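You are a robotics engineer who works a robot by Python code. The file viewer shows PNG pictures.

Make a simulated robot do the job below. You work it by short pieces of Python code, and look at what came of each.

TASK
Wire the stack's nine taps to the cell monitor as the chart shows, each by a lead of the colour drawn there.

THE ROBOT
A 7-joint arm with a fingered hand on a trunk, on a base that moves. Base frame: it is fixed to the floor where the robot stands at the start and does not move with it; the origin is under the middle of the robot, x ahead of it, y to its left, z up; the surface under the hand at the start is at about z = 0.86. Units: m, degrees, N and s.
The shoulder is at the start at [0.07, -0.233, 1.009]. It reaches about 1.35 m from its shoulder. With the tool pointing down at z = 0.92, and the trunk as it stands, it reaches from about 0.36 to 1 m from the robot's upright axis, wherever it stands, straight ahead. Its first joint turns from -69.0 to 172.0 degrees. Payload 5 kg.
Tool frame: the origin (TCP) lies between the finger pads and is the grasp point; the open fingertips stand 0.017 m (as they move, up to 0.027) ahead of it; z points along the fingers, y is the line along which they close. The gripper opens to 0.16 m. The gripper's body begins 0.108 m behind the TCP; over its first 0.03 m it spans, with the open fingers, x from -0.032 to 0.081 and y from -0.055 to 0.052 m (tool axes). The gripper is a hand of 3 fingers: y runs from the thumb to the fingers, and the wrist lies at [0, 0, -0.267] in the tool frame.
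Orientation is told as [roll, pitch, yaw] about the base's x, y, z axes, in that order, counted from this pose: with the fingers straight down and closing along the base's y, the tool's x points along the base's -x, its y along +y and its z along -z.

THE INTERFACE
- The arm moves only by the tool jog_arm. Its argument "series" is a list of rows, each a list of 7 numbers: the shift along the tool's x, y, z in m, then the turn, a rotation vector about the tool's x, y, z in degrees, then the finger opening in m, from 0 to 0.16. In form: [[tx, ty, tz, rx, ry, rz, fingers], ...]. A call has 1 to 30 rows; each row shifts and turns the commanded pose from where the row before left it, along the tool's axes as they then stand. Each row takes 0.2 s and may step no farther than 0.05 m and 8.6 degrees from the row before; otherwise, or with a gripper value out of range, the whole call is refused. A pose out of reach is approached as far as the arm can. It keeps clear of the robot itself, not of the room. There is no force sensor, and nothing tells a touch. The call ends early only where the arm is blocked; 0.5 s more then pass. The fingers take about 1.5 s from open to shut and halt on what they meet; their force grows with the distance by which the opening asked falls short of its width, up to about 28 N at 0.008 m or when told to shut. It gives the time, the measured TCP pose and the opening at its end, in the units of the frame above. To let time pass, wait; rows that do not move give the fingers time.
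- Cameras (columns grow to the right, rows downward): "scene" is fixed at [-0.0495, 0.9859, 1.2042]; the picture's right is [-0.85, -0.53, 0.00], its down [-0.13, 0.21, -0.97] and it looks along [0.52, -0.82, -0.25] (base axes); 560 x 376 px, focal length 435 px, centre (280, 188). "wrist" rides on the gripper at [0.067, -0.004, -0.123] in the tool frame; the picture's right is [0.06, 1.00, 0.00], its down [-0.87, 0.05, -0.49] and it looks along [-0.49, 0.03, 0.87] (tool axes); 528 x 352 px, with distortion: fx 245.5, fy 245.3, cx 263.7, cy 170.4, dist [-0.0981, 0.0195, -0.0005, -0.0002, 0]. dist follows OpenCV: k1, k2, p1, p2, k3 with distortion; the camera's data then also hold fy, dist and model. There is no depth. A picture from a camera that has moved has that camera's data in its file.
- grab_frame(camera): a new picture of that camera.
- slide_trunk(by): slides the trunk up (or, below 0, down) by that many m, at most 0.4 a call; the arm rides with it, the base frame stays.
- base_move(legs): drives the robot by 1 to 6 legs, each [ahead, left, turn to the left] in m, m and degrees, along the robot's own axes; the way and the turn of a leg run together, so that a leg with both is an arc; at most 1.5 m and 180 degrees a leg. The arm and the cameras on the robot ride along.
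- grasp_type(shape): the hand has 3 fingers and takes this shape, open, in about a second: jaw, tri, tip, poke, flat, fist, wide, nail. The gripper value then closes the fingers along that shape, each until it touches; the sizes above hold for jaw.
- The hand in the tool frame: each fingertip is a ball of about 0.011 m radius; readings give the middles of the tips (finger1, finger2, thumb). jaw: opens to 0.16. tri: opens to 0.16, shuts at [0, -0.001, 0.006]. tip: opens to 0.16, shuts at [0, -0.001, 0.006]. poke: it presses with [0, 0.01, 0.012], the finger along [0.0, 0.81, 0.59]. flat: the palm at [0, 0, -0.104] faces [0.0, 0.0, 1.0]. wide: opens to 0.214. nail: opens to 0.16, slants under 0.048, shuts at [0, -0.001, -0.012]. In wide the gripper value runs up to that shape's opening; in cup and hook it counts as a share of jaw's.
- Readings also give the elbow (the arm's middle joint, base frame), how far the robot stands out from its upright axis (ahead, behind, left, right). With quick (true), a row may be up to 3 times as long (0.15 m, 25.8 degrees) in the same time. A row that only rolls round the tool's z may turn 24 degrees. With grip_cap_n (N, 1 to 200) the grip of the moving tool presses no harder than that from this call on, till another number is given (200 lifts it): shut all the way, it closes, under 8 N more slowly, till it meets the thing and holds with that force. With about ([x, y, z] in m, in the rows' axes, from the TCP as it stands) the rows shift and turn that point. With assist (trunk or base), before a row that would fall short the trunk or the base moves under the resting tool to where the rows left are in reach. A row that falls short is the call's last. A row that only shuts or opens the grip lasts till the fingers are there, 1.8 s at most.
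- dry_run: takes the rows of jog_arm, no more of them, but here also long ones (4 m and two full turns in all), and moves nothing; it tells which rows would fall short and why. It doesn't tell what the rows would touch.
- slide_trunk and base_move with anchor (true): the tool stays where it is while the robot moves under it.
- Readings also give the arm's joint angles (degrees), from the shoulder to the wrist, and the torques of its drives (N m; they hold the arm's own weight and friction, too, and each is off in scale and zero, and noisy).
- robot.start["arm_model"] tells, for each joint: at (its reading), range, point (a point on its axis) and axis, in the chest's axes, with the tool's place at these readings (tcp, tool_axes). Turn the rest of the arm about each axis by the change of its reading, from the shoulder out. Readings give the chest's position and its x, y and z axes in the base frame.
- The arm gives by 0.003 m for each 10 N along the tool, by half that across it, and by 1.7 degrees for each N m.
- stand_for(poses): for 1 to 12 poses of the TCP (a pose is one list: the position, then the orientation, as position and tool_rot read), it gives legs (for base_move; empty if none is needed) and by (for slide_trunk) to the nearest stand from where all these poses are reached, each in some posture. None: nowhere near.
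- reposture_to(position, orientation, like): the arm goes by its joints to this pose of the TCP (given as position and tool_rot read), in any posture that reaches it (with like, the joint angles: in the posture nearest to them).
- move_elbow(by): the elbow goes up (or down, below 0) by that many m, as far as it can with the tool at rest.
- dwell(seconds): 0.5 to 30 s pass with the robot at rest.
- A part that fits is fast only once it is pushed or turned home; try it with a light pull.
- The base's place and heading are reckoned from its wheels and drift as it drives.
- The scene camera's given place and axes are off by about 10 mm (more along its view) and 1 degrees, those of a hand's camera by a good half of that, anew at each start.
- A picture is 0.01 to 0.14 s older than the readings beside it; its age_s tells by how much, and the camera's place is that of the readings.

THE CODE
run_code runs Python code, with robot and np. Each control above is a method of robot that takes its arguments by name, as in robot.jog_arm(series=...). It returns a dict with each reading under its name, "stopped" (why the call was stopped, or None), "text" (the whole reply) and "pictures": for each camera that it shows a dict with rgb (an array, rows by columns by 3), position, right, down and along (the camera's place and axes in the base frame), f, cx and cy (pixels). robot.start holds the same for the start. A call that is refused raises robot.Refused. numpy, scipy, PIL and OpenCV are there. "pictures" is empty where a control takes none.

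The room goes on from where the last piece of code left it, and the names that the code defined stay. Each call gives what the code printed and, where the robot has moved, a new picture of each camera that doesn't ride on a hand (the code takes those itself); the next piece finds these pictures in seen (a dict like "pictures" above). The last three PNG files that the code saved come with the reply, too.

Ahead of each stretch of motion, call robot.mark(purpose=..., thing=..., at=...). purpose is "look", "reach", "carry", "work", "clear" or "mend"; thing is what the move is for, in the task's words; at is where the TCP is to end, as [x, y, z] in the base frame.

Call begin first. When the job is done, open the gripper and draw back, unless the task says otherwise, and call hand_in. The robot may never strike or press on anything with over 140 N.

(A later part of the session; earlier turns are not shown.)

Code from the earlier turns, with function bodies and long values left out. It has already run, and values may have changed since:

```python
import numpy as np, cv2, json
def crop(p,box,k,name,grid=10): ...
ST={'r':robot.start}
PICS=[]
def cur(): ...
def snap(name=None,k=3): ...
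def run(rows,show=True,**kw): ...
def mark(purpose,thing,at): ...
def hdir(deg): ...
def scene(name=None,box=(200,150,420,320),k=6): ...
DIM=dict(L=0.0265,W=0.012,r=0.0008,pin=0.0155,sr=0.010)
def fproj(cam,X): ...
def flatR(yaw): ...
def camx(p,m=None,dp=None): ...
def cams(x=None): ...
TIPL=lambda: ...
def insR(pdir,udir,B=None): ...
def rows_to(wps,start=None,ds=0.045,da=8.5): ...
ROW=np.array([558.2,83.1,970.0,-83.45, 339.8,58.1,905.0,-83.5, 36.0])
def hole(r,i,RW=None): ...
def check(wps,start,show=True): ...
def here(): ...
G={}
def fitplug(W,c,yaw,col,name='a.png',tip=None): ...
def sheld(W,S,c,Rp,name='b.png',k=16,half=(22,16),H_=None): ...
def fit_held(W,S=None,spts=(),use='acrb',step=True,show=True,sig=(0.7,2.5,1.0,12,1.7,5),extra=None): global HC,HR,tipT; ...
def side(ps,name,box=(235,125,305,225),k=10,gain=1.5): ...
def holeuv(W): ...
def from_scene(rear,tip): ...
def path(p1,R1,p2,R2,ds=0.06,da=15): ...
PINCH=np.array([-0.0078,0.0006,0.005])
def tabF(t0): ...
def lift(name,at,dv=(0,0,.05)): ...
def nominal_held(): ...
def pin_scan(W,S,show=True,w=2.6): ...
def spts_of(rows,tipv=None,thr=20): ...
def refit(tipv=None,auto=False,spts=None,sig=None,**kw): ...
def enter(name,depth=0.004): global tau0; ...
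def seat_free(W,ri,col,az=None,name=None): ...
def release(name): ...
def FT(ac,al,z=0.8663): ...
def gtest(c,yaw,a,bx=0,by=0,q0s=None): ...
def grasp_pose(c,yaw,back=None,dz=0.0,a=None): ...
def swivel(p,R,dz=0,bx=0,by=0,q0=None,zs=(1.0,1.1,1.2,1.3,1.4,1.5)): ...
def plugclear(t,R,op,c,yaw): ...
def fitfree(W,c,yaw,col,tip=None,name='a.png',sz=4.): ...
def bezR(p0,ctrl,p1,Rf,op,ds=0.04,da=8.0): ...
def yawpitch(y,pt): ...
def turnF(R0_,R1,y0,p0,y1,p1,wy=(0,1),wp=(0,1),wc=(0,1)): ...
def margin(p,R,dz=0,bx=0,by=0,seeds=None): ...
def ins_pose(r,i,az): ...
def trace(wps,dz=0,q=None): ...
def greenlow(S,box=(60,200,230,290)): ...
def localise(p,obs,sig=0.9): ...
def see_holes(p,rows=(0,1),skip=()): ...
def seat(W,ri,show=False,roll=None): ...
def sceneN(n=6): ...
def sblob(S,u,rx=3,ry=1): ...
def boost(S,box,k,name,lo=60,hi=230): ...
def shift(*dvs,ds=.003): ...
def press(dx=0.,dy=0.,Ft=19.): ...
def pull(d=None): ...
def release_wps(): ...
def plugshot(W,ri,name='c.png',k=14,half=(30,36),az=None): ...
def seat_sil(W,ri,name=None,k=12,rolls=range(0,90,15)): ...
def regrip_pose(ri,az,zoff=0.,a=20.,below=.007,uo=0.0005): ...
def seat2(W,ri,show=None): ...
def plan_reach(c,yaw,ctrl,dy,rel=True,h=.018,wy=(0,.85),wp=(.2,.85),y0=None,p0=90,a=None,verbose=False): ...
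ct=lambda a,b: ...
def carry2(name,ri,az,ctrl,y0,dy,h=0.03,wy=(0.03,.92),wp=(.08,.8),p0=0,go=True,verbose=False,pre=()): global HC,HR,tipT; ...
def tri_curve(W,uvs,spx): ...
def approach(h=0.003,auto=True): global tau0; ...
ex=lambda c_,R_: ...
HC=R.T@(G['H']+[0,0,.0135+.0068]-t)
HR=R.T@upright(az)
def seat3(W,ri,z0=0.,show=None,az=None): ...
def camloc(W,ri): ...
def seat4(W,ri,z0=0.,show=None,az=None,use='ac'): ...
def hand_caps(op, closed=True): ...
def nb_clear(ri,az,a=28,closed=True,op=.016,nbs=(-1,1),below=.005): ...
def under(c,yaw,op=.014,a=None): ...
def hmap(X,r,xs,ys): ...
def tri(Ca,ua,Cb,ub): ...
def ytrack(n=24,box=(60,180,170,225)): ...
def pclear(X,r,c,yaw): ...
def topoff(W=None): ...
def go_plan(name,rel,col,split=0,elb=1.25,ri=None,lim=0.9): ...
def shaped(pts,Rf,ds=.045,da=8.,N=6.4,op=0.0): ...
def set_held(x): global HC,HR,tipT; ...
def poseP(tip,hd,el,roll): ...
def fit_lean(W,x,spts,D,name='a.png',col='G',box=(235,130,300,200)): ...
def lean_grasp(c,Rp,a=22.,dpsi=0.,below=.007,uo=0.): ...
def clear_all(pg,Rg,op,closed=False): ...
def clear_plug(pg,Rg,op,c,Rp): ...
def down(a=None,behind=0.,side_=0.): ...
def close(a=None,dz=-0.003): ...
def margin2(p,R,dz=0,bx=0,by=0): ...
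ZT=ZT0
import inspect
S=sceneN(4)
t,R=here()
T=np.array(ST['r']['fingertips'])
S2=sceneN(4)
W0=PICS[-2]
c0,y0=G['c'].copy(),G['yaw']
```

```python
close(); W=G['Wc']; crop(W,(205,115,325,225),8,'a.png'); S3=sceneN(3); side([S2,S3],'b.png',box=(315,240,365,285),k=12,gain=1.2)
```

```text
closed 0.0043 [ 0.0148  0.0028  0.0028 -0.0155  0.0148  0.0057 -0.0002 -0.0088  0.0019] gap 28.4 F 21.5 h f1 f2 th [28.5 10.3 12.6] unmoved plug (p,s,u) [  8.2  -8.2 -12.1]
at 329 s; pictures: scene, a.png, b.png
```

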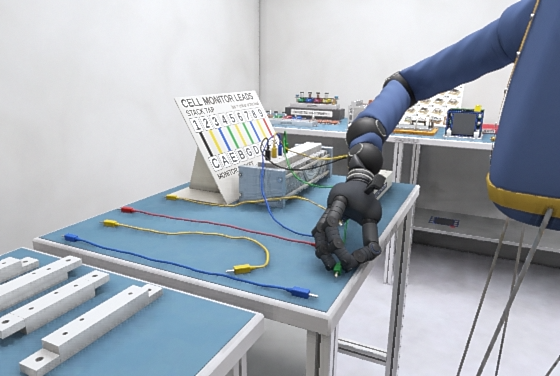

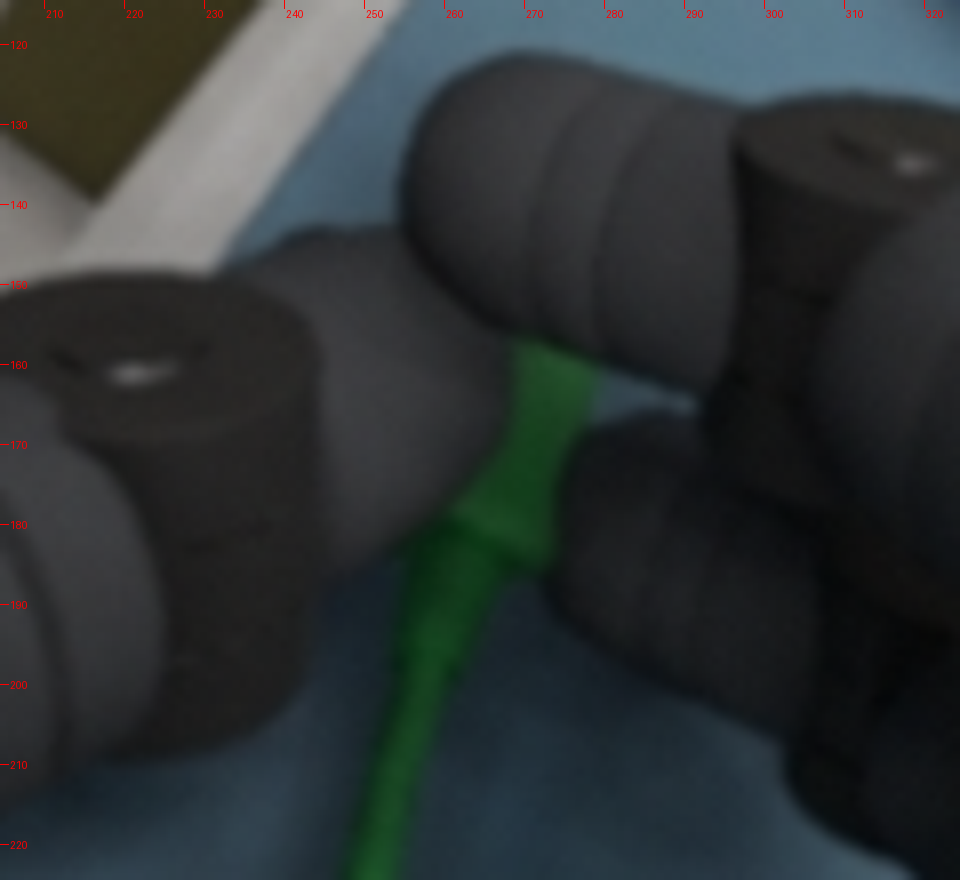

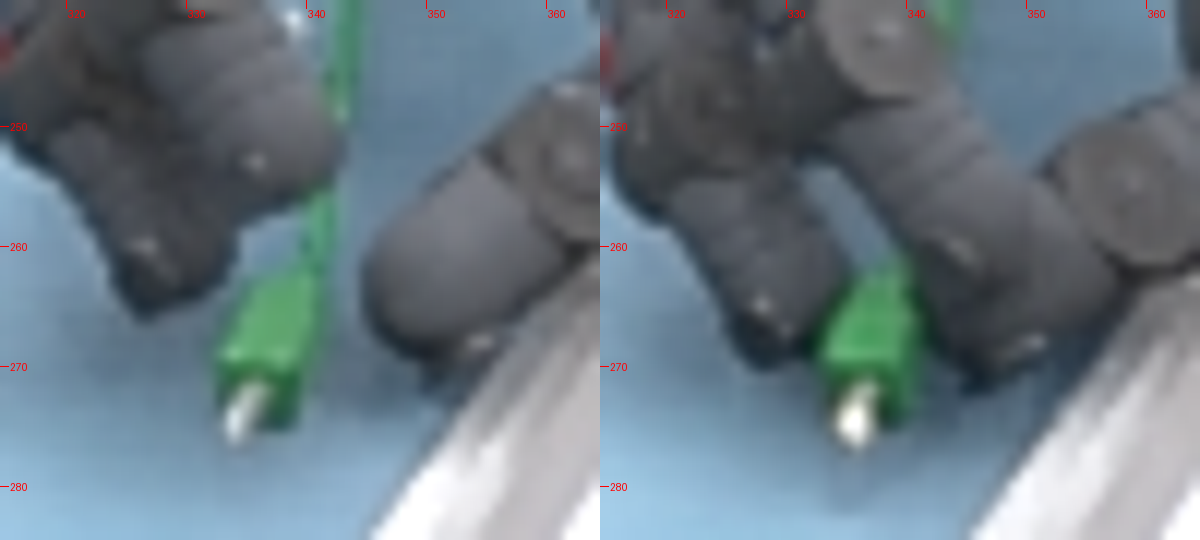

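```python
for p in PICS:
    if p['op']<0.010:
        T=np.array(p['tips']); t,R=p['tcp']
        print(p['id'],p['op'],'f1',T[0],'f2',T[1],'th',T[2],'gap %.1f'%(np.linalg.norm(T[1]-T[2])*1e3),'z %.3f'%t[2], 'h',(((t+T@R.T)[1:,2]-ZT)*1e3).round(1) if t[2]<.89 else '')
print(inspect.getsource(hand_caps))
```

```text
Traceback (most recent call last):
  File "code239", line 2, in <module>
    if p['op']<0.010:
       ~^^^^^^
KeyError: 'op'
at 329 s; pictures: none, as the robot has not moved
```

```python
for p in PICS:
    if p.get('op',1)<0.010 and 'tips' in p:
        T=np.array(p['tips']); t,R=p['tcp']
        print(p['id'],p['op'],'f2',T[1],'th',T[2],'gap %.1f'%(np.linalg.norm(T[1]-T[2])*1e3),'z %.3f'%t[2], (((t+T@R.T)[1:,2]-ZT)*1e3).round(1) if t[2]<.89 else '')
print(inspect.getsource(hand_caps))
```

```text
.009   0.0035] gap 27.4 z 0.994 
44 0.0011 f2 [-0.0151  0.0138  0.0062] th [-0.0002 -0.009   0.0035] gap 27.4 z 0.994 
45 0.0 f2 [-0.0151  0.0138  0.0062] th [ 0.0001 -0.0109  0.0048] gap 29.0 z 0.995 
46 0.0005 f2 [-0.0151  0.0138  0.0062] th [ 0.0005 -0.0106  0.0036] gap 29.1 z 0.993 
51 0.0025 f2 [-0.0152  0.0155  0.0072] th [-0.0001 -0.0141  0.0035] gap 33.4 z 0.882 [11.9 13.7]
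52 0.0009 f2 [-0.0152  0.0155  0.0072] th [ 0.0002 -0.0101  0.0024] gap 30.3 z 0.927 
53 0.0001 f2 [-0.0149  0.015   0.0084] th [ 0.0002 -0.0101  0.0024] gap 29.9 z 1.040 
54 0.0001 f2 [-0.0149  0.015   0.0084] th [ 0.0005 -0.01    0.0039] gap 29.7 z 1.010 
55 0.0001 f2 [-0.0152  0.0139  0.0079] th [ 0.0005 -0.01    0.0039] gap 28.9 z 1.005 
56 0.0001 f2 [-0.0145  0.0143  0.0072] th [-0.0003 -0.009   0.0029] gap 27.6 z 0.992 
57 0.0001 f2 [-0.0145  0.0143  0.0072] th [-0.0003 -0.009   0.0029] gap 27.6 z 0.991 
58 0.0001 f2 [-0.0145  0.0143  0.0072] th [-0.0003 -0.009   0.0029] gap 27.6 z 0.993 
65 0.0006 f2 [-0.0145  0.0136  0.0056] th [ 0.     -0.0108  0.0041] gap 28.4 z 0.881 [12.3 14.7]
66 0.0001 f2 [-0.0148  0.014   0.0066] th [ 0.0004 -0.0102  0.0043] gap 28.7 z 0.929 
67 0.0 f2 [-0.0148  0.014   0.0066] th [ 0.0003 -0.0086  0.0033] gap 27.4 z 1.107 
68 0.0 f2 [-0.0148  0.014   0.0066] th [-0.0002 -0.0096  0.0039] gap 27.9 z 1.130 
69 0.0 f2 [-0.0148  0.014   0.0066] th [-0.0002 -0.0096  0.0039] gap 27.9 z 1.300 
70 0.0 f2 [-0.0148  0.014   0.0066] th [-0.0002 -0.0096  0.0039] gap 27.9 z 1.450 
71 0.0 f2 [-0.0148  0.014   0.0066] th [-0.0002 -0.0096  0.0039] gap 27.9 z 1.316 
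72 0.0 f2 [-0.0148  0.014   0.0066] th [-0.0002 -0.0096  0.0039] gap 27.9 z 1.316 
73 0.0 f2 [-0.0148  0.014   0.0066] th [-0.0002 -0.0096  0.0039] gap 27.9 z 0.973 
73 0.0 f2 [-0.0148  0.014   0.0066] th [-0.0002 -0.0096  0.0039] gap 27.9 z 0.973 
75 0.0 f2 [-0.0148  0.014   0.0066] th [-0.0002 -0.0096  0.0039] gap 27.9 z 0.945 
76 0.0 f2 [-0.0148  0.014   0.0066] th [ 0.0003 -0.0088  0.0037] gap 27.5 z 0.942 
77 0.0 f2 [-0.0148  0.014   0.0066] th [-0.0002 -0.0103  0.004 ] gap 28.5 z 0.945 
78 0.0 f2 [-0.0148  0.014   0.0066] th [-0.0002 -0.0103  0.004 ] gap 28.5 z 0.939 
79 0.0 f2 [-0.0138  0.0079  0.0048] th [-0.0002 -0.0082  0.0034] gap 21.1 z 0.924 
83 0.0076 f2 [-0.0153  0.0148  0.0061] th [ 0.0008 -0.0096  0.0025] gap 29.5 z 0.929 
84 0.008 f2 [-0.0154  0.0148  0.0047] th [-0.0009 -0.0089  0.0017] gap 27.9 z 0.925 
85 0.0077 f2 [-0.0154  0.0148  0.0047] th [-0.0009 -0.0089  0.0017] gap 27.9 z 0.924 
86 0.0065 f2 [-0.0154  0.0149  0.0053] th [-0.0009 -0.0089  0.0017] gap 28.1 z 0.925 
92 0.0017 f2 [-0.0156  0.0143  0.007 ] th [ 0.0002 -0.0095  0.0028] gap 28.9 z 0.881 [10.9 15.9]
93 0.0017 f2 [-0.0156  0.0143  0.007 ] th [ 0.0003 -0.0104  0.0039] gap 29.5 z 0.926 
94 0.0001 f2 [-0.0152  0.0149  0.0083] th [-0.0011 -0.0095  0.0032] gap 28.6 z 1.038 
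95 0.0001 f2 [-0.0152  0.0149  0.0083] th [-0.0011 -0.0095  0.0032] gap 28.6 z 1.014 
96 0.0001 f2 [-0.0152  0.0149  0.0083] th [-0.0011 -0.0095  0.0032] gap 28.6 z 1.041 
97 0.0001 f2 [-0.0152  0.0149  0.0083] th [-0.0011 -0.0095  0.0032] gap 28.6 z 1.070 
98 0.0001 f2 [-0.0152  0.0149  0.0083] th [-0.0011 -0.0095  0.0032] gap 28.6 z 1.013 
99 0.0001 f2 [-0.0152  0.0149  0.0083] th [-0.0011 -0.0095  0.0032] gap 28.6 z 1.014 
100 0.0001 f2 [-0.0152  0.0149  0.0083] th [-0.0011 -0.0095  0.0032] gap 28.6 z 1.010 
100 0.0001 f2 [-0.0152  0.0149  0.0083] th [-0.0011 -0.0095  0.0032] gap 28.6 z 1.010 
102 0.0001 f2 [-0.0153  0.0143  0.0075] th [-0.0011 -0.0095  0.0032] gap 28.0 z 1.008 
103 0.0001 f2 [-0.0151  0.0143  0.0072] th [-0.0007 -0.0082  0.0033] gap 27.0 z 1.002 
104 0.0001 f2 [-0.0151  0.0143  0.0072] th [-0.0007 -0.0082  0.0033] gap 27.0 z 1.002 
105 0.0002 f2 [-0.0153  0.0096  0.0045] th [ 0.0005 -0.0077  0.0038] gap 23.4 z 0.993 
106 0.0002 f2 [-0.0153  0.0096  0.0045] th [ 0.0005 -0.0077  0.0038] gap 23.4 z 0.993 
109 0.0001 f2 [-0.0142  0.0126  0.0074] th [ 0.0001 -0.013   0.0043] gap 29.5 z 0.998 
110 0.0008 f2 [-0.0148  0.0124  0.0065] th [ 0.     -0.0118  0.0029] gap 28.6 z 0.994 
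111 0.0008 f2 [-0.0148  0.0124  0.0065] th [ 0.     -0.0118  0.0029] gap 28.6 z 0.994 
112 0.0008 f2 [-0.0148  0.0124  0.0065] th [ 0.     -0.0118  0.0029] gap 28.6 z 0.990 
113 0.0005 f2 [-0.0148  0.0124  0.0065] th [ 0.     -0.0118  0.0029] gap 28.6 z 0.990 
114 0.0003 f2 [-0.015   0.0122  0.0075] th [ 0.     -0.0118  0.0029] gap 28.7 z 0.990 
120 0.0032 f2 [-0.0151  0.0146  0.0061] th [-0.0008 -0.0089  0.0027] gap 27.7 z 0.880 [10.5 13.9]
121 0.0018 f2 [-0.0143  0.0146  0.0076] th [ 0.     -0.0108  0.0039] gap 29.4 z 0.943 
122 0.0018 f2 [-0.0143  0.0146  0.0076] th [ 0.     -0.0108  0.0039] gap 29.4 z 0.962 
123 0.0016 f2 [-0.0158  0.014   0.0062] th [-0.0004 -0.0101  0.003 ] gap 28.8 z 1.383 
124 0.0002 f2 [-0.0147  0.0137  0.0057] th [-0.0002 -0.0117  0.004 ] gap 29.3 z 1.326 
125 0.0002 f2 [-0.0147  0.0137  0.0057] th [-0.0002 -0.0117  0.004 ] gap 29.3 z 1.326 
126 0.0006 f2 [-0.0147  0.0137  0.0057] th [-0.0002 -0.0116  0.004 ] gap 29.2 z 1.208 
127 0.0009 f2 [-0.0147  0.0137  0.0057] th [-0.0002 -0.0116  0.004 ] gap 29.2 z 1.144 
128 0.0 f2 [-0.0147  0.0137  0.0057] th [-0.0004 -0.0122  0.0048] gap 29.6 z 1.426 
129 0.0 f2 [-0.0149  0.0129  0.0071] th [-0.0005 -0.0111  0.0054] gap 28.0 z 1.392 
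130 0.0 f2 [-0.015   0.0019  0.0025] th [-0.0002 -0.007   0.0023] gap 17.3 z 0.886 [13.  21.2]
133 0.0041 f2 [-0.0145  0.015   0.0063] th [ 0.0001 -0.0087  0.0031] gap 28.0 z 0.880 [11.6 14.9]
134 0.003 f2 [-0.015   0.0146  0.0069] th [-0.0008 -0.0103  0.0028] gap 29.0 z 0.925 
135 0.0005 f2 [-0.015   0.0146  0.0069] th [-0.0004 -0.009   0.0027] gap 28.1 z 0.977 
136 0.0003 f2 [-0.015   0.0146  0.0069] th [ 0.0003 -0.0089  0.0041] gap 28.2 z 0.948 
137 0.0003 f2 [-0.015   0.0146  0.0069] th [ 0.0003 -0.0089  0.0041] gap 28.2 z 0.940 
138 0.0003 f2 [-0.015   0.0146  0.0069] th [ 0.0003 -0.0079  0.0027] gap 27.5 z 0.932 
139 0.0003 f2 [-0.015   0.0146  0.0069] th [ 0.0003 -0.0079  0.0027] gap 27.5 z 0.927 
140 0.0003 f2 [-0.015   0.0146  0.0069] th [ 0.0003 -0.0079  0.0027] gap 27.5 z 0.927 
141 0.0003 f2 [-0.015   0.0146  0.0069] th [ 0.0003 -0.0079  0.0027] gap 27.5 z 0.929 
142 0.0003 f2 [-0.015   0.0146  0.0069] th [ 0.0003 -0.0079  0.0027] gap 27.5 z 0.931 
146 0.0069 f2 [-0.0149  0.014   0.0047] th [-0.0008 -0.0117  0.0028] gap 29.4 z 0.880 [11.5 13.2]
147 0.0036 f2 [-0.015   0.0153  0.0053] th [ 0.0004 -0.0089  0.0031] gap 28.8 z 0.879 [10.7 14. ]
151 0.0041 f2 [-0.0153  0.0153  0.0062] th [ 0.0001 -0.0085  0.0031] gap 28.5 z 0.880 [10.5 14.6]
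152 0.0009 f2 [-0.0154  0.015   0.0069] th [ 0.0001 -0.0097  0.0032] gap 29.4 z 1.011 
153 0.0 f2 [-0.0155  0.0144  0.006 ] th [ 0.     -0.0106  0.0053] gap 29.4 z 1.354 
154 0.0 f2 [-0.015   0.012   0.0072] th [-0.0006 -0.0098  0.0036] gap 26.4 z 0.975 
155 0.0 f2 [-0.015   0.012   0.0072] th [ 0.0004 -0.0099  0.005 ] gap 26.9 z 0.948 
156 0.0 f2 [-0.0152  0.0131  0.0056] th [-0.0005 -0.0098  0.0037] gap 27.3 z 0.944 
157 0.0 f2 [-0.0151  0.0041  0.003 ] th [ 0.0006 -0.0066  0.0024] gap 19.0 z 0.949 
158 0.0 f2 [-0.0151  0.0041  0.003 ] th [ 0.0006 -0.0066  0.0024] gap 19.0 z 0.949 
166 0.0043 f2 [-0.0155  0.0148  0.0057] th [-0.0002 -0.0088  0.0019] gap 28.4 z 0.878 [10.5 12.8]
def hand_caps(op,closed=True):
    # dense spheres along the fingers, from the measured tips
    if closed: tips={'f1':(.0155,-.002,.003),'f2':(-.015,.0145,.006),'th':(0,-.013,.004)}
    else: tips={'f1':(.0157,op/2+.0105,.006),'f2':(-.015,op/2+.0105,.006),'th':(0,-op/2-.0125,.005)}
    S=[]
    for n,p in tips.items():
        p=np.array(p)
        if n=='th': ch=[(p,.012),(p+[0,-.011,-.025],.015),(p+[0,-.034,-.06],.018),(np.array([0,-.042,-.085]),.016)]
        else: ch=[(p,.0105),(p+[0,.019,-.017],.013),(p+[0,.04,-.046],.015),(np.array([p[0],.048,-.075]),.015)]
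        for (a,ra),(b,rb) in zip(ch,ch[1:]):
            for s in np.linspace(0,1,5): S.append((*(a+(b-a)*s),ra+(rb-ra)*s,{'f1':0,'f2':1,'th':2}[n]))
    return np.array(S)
at 329 s; pictures: none, as the robot has not moved
```

```python
t,R=here(); mark('carry','green lead, plug to socket D',hole(1,3)+[0,0,.03])
r=run(rows_to([(t+[0,0,.014],R,0.0),(t+[.002,-.012,.05],R,0.0,.03)],start=(t,R)),False,grip_cap_n=10)
W=snap(); S=scene(); G['Wl'],G['Sl']=W,S; T=np.array(r['fingertips']); print(r['opening'],np.ravel(T),np.linalg.norm(T[1]-T[2]).round(4))
G['HC'],G['HR']=nominal_held(); sheld(W,S,G['HC'],G['HR']); side([G['Wc'],W],'c.png',box=(235,140,300,215),k=10,gain=1.8)
```

```text
0.003 [ 0.0153  0.0071  0.0055 -0.0143  0.015   0.0076  0.0002 -0.0111  0.004 ] 0.0301
scene tip [335.39 247.98] root [337.34 244.66]
at 330 s; pictures: scene, b.png, c.png
```

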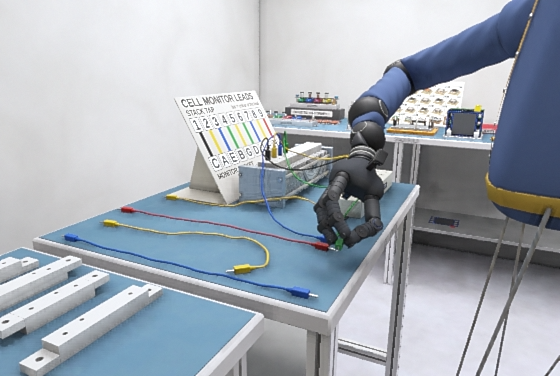

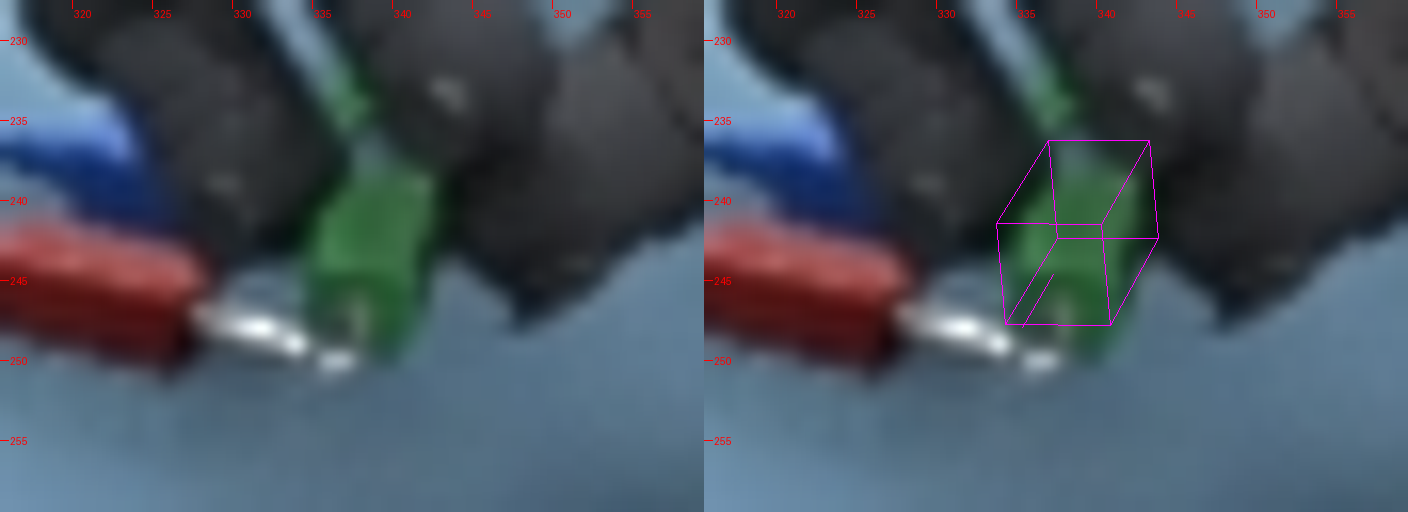

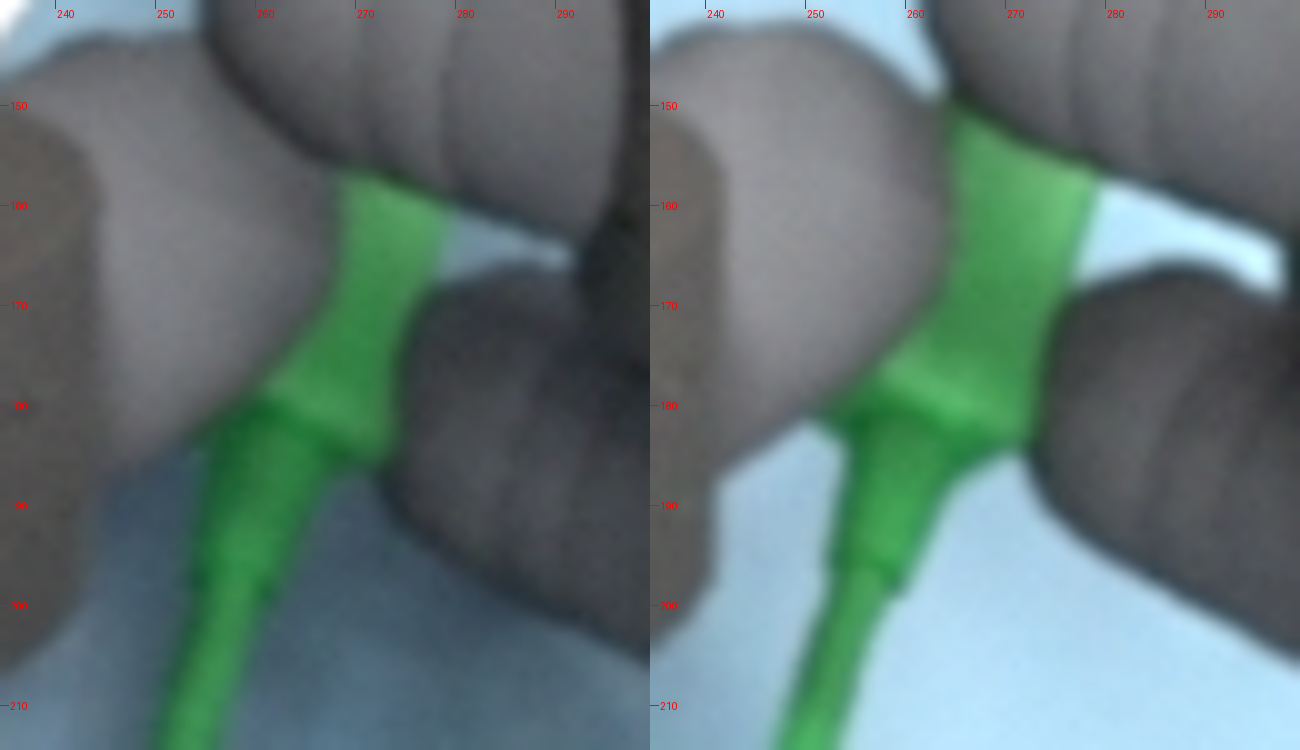

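```python
G['x']=np.array([0,0,-1,-6,0,0.]); G['xid']=G['Wc']['id']
fit_held(G['Wl'],sig=(1,2,1.3,12,3,6),step=False,show=True)
t,R=here(); Rh=insR(HR[:,0],hdir(ROW[7]))
slv=np.array([.328,-.07,.911])
pts=[t,(.25,.30,1.04),(.29,.19,1.17),(.325,.05,1.25),(.335,-.07,1.30),(.335,-.105,1.39)]
wps=shaped(pts,turnF(R,Rh,104,0,ROW[7]+360,90,wy=(.03,.85),wp=(0.3,.9),wc=(0,.9)),ds=.049,N=2.)
w_,em,q_=check(wps,(t,R)); rows=rows_to(wps,start=(t,R),ds=.0499,da=8.59); d=robot.dry_run(series=rows[:30])['text'].split('\n')[0]; print(len(rows),d)
print([round(float(np.linalg.norm(w[0]+w[1]@(HC-HR[:,0]*.0235)-slv)),3) for w in wps]); trace(wps[::2])
```

```text
x [-0.2  0.1  0.5 -0.9  1.7  1.9] n [ 9 14  6  5] k None rms 0.51 tip psu [ 37.7  -4.9 -10.6] +- [0.7 1.4 2.6]
{'stack': (0.17, 'j6'), 'mon': (0.117, 'j6'), 'chart': (0.241, 'j6'), 'table': (0.059, 'thP')} ik 0.0 [141.  67. -99. 125. -80.  56. -55.]
30 every row is in reach
[0.401, 0.398, 0.395, 0.392, 0.389, 0.385, 0.382, 0.379, 0.376, 0.374, 0.372, 0.371, 0.37, 0.37, 0.37, 0.37, 0.371, 0.371, 0.371, 0.372, 0.372, 0.373, 0.375, 0.379, 0.385, 0.394, 0.414, 0.449, 0.483, 0.495]
[0.23 0.33 0.93] [  72.   37. -104.  135.  -22.   -9.  121.] el [ 0.36 -0.39  1.17] 0.0
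[0.24 0.32 0.98] [  78.   36. -100.  132.  -29.    7.  121.] el [ 0.38 -0.38  1.22] 0.0
[0.25 0.31 1.03] [ 84.  34. -98. 127. -36.  27. 116.] el [ 0.4  -0.36  1.27] 0.0
[0.26 0.28 1.07] [ 91.  30. -98. 121. -43.  44. 107.] el [ 0.42 -0.33  1.33] 0.0
[0.27 0.25 1.11] [  99.   25. -101.  116.  -52.   58.   93.] el [ 0.44 -0.28  1.4 ] 0.0
[0.28 0.22 1.14] [ 111.   20. -106.  115.  -59.   62.   77.] el [ 0.43 -0.23  1.51] 0.0
[0.29 0.19 1.17] [ 122.   16. -110.  117.  -64.   62.   61.] el [ 0.39 -0.2   1.61] 0.0
[0.3  0.16 1.2 ] [ 130.   15. -113.  120.  -66.   58.   47.] el [ 0.35 -0.19  1.68] 0.0
[0.31 0.12 1.22] [ 137.   18. -113.  125.  -67.   53.   35.] el [ 0.3  -0.22  1.72] 0.0
[0.32 0.08 1.24] [ 141.   24. -113.  131.  -67.   46.   23.] el [ 0.26 -0.27  1.73] 0.0
[0.33 0.04 1.25] [ 144.   33. -112.  135.  -67.   41.    8.] el [ 0.22 -0.36  1.71] 0.0
[0.33 0.   1.27] [ 145.   45. -111.  138.  -67.   38.   -9.] el [ 0.17 -0.45  1.66] 0.0
[ 0.33 -0.04  1.28] [ 144.   56. -110.  137.  -68.   41.  -30.] el [ 0.13 -0.52  1.6 ] 0.0
[ 0.34 -0.08  1.31] [ 143.   66. -109.  132.  -70.   49.  -49.] el [ 0.09 -0.57  1.53] 0.0
[ 0.34 -0.1   1.38] [ 146.   67. -106.  126.  -76.   56.  -54.] el [ 0.07 -0.58  1.53] 0.0
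at 330 s; pictures: scene, c.png
```

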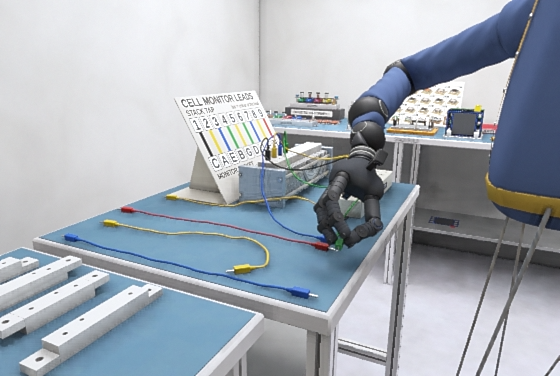

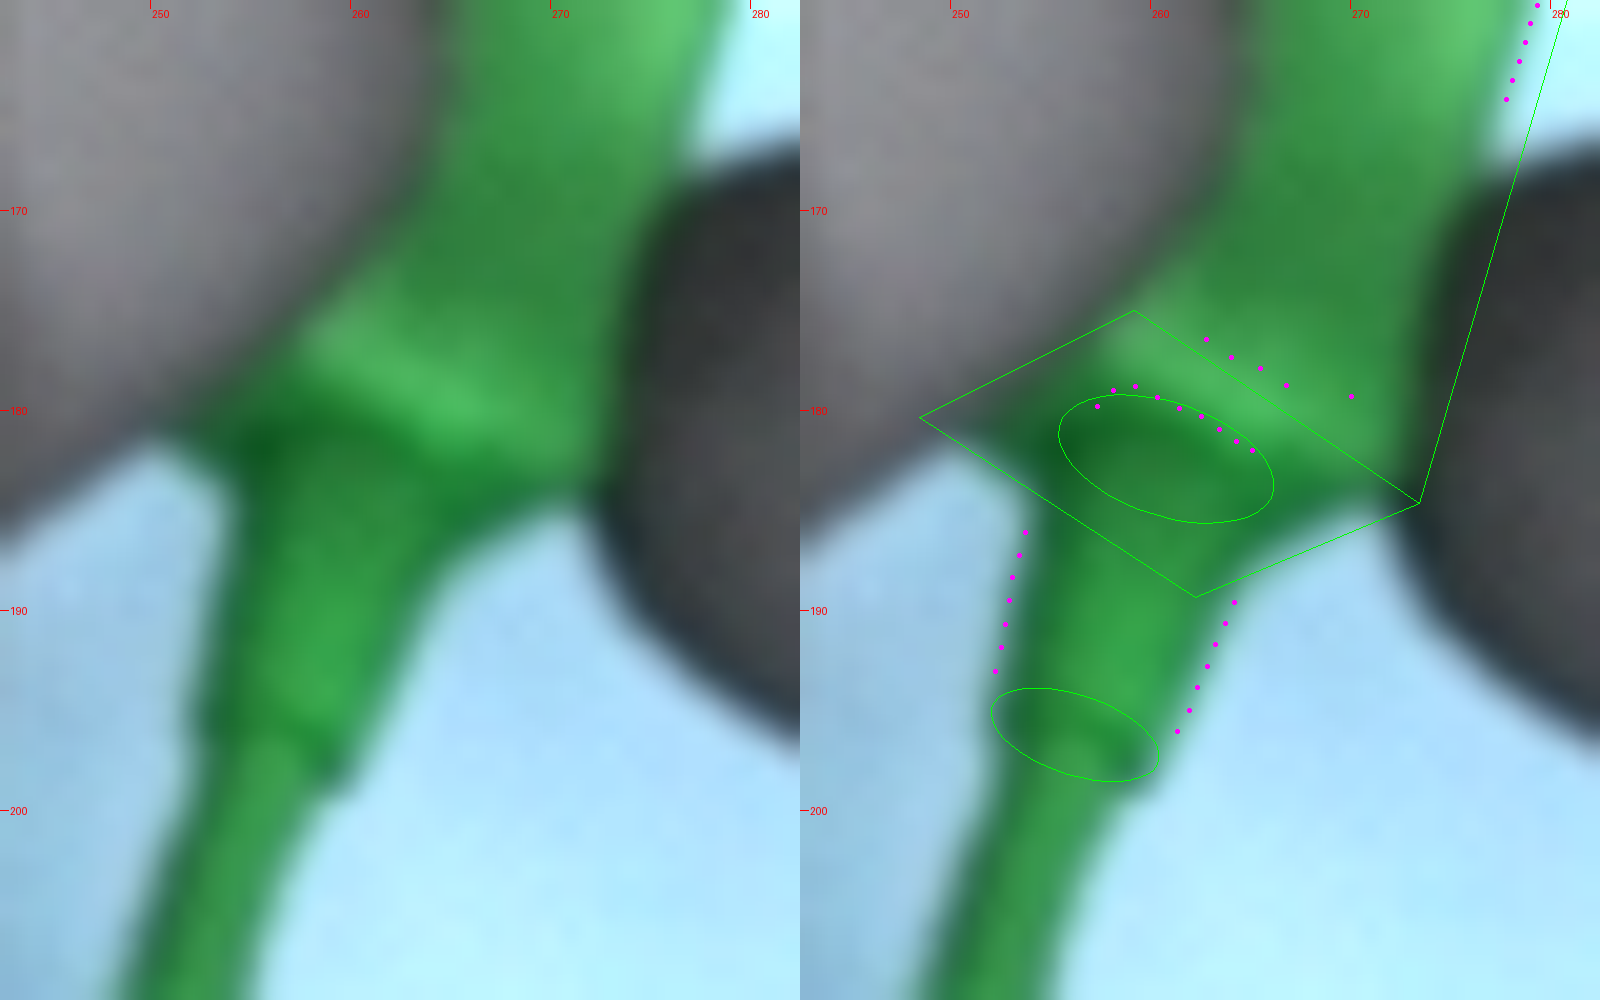

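```python
r=run(rows); print(np.ravel(r['fingertips']),r['elbow'])
L=[scene() for _ in range(3)]; side(L,'a.png',box=(310,90,410,210),k=5,gain=1.0); W=snap('b.png',2); side([G['Wl'],W],'c.png',box=(235,140,300,215),k=10,gain=1.8)
```

```text
t 337.6 stop None p [0.3375, -0.104, 1.3909] rot [-15.7, -26.1, 131.9] op 0.0006 q [154.5, 65.1, -115.6, 125.2, -71.8, 58.0, -53.2]
[ 0.0146  0.0058  0.0051 -0.0149  0.0147  0.0083  0.0002 -0.0111  0.004 ] [0.0468, -0.564, 1.5624]
at 339 s; pictures: scene, a.png, b.png, c.png
```

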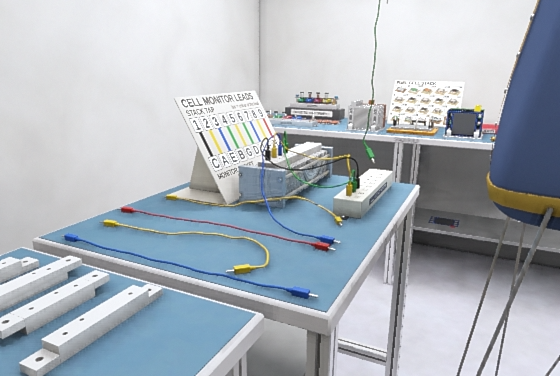

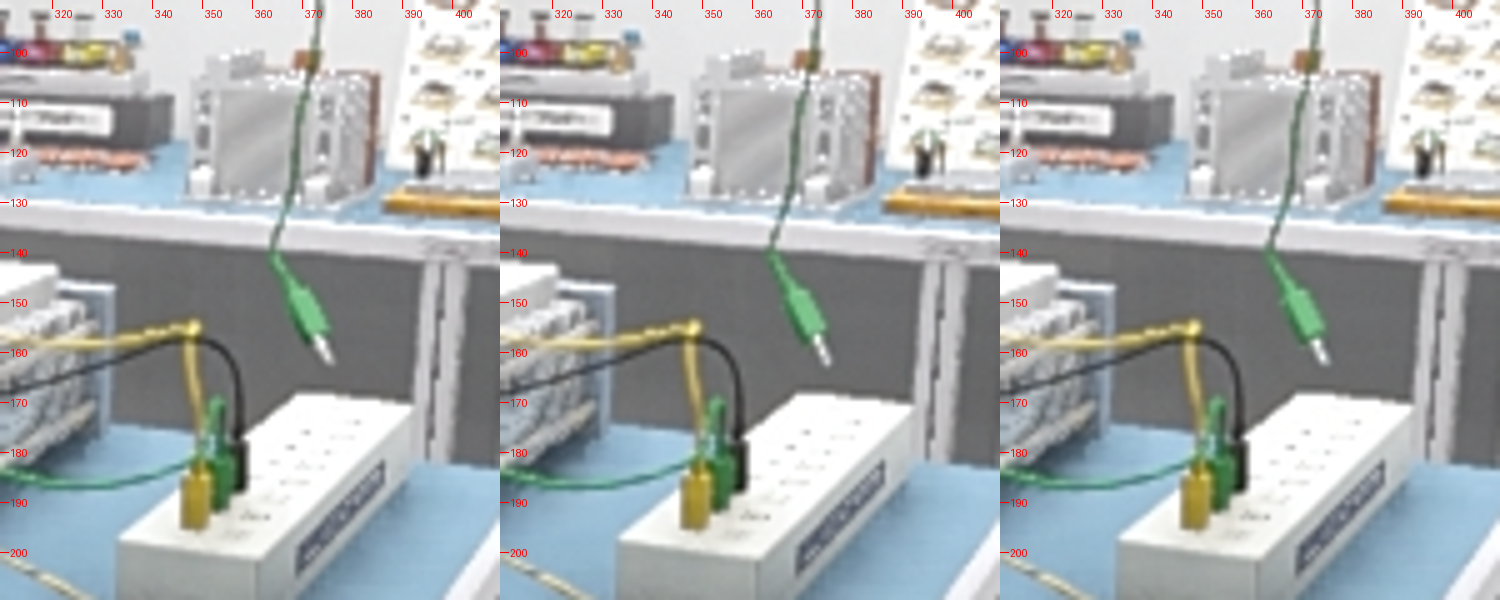

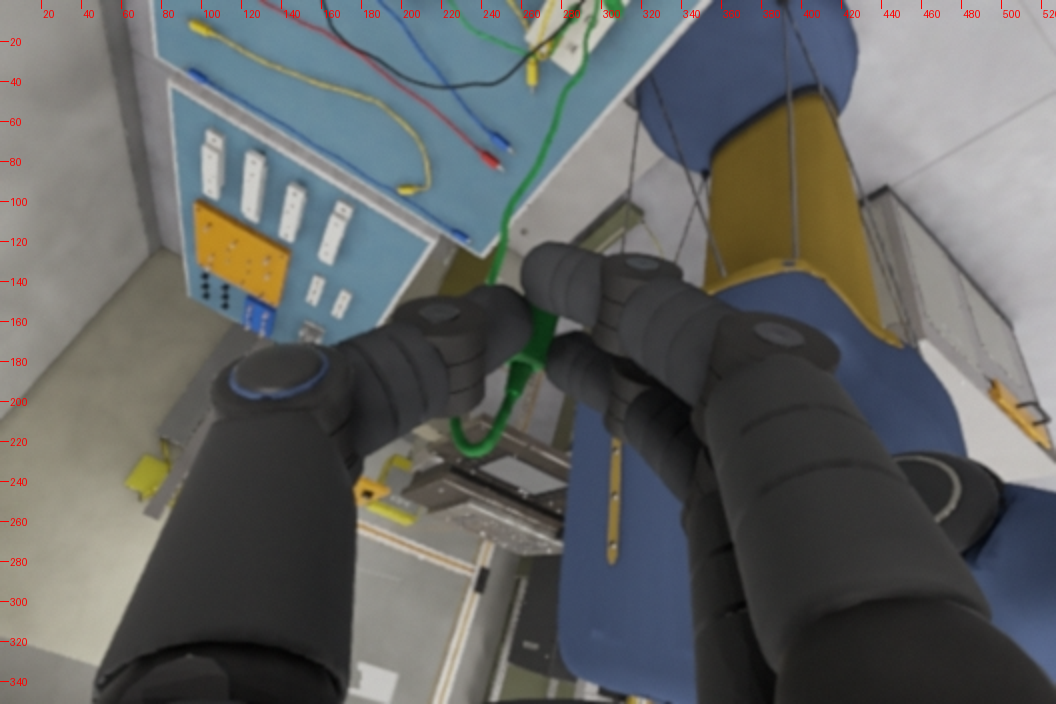

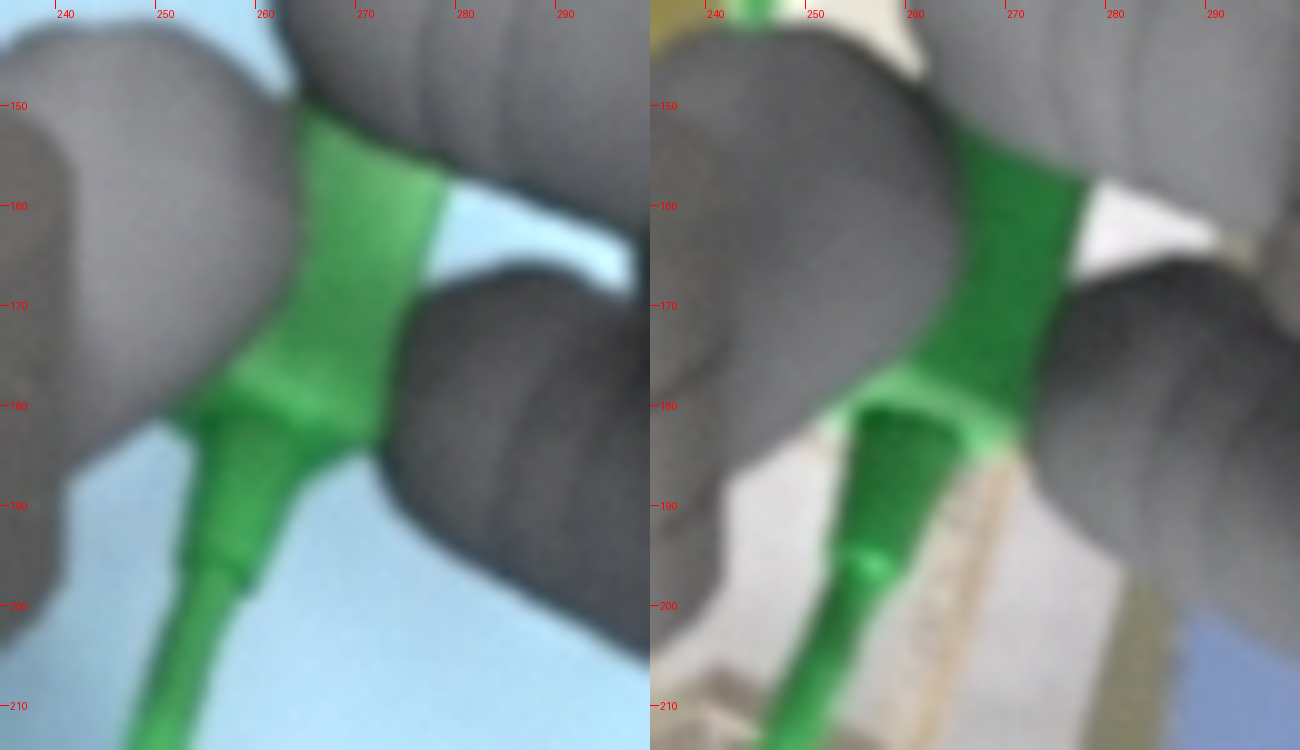

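```python
crop(W,(270,0,330,50),14,'a.png',grid=5)
for uv in [(293,12),(297,5),(303,3)]:
    print(uv,tri(camx(W),uv,cams(),(364,140)),tri(camx(W),uv,cams(),(369,150)))
print(FT([-.335,-.33,0]),hole(1,3))
```

```text
(293, 12) (array([ 0.339, -0.026,  1.028]), 0.003) (array([ 0.329, -0.02 ,  1.005]), 0.012)
(297, 5) (array([ 0.342, -0.038,  1.026]), 0.005) (array([ 0.333, -0.032,  1.003]), 0.01)
(303, 3) (array([ 0.341, -0.046,  1.025]), 0.013) (array([ 0.331, -0.04 ,  1.002]), 0.002)
Traceback (most recent call last):
  File "code246", line 4, in <module>
    print(FT([-.335,-.33,0]),hole(1,3))
          ~~^^^^^^^^^^^^^^^^
TypeError: FT() missing 1 required positional argument: 'al'
at 339 s; pictures: a.png
```

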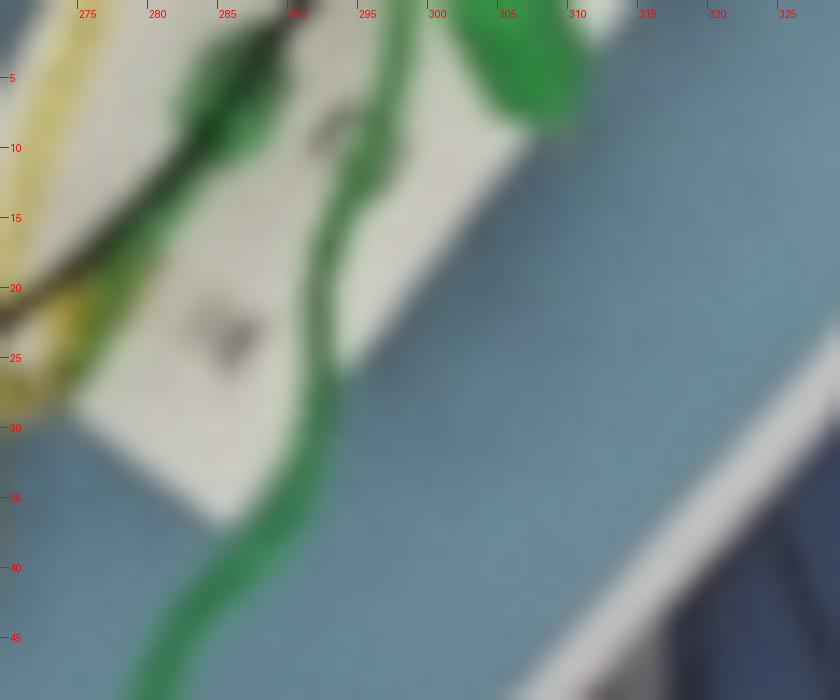

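```python
t,R=here()
wps=shaped([t,(.285,-.06,1.395),(.258,.08,1.375),(.248,.22,1.34),(.243,.345,1.305)],lambda w:R,ds=.049)
w_,em,q_=check(wps,(t,R)); rows=rows_to(wps,start=(t,R),ds=.0499,da=8.59); d=robot.dry_run(series=rows[:30])['text'].split('\n')[0]; print(len(rows),d)
if 'every row' in d:
    r=run(rows); print(np.ravel(r['fingertips']),r['elbow'])
    L=[scene() for _ in range(3)]; side(L,'a.png',box=(280,210,370,310),k=5,gain=1.0); W=snap('b.png',2); side([G['Wl'],W],'c.png',box=(235,140,300,215),k=10,gain=1.8)
```

```text
{'stack': (0.438, 'f1'), 'mon': (0.431, 'f1'), 'chart': (0.493, 'th'), 'table': (0.42, 'f1')} ik 0.0 [122.  22. -81. 133. -52.  24.   3.]
17 every row is in reach
t 343.6 stop None p [0.2429, 0.3426, 1.3054] rot [-15.7, -26.1, 131.8] op 0.0005 q [135.9, 23.3, -95.9, 133.9, -35.4, 25.0, 5.1]
[ 0.0146  0.0058  0.0051 -0.0149  0.0147  0.0083 -0.0005 -0.0108  0.0045] [0.2895, -0.2624, 1.7058]
at 345 s; pictures: scene, a.png, b.png, c.png
```

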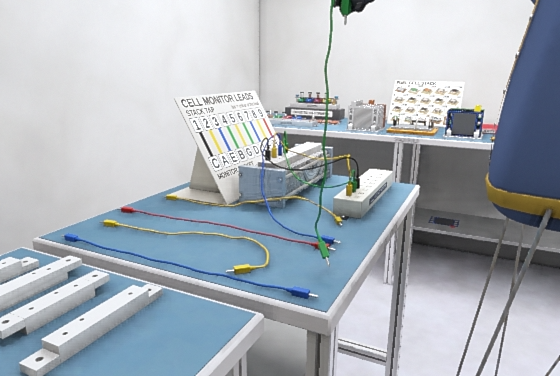

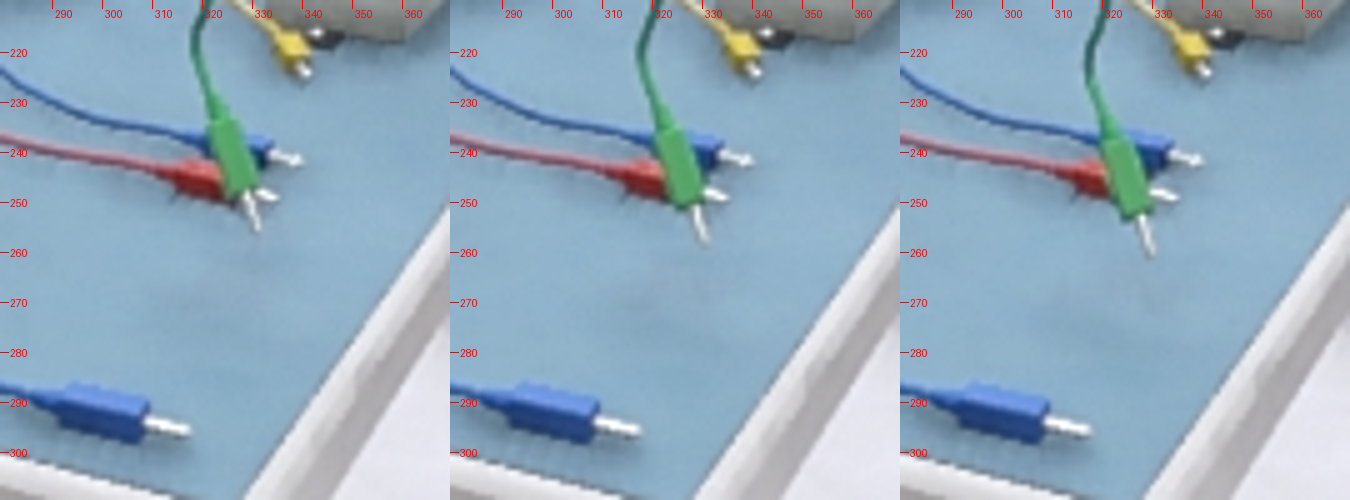

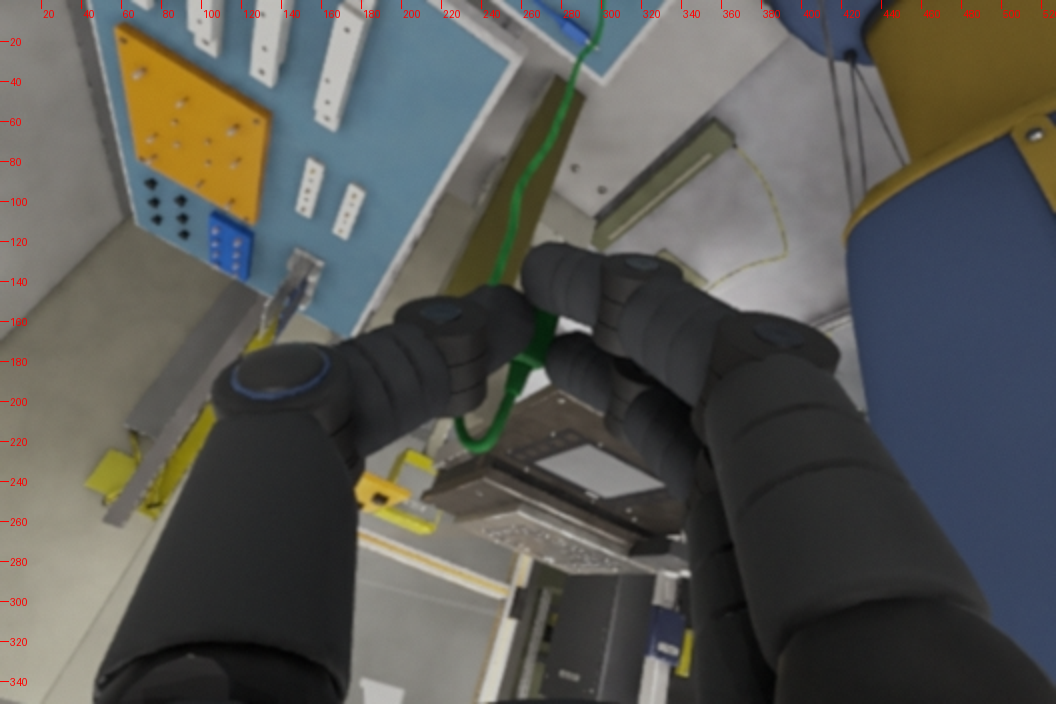

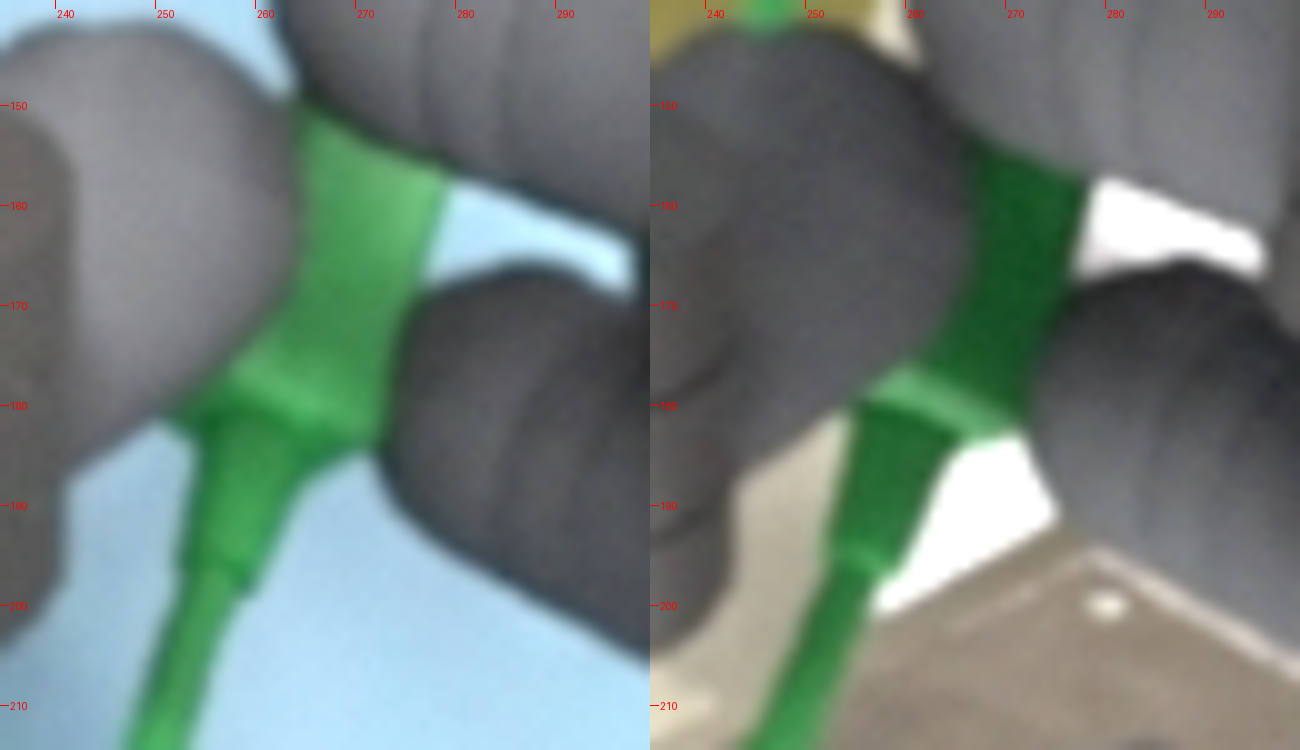

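```python
t,R=here(); p0=t+[.002,-.014,-.05]
pre=[(t+[0,0,-.012],R,0.0),(t+[0,-.004,-.03],R,0.0),(p0,R,0.0)]
W=carry2('green lead, plug to socket D',(1,3),ROW[7],lambda a,b:[a+[.008,-.14,-.05],b+[-.01,.04,.17]],y0=ROW[7]+.01,dy=-1,p0=90,pre=pre,wy=(0,.7))
```

```text
{'stack': (0.113, 'thP'), 'mon': (0.043, 'f1'), 'chart': (0.276, 'thP'), 'table': (0.087, 'f1')} ik 0.002 [ 93.  70. -99. 133. -60.  14. -63.]
17 every row is in reach
t 353.5 stop None p [0.3596, -0.0598, 0.9737] rot [-15.9, -26.0, 132.0] op 0.0 q [122.5, 63.6, -136.9, 134.5, -43.0, 14.6, -60.8]
[ 0.0153  0.0046  0.0047 -0.0149  0.0147  0.0083 -0.0005 -0.0108  0.0045] [0.1625, -0.5646, 1.4508]
holes [(1, 3), (1, 4), (1, 5)] dp [ 0.39  0.61  0.03  0.01 -0.    0.02] res 0.5
scene tip [361.17 173.43] root [361.56 167.43]
at 354 s; pictures: scene, a.png, b.png, c.png
```

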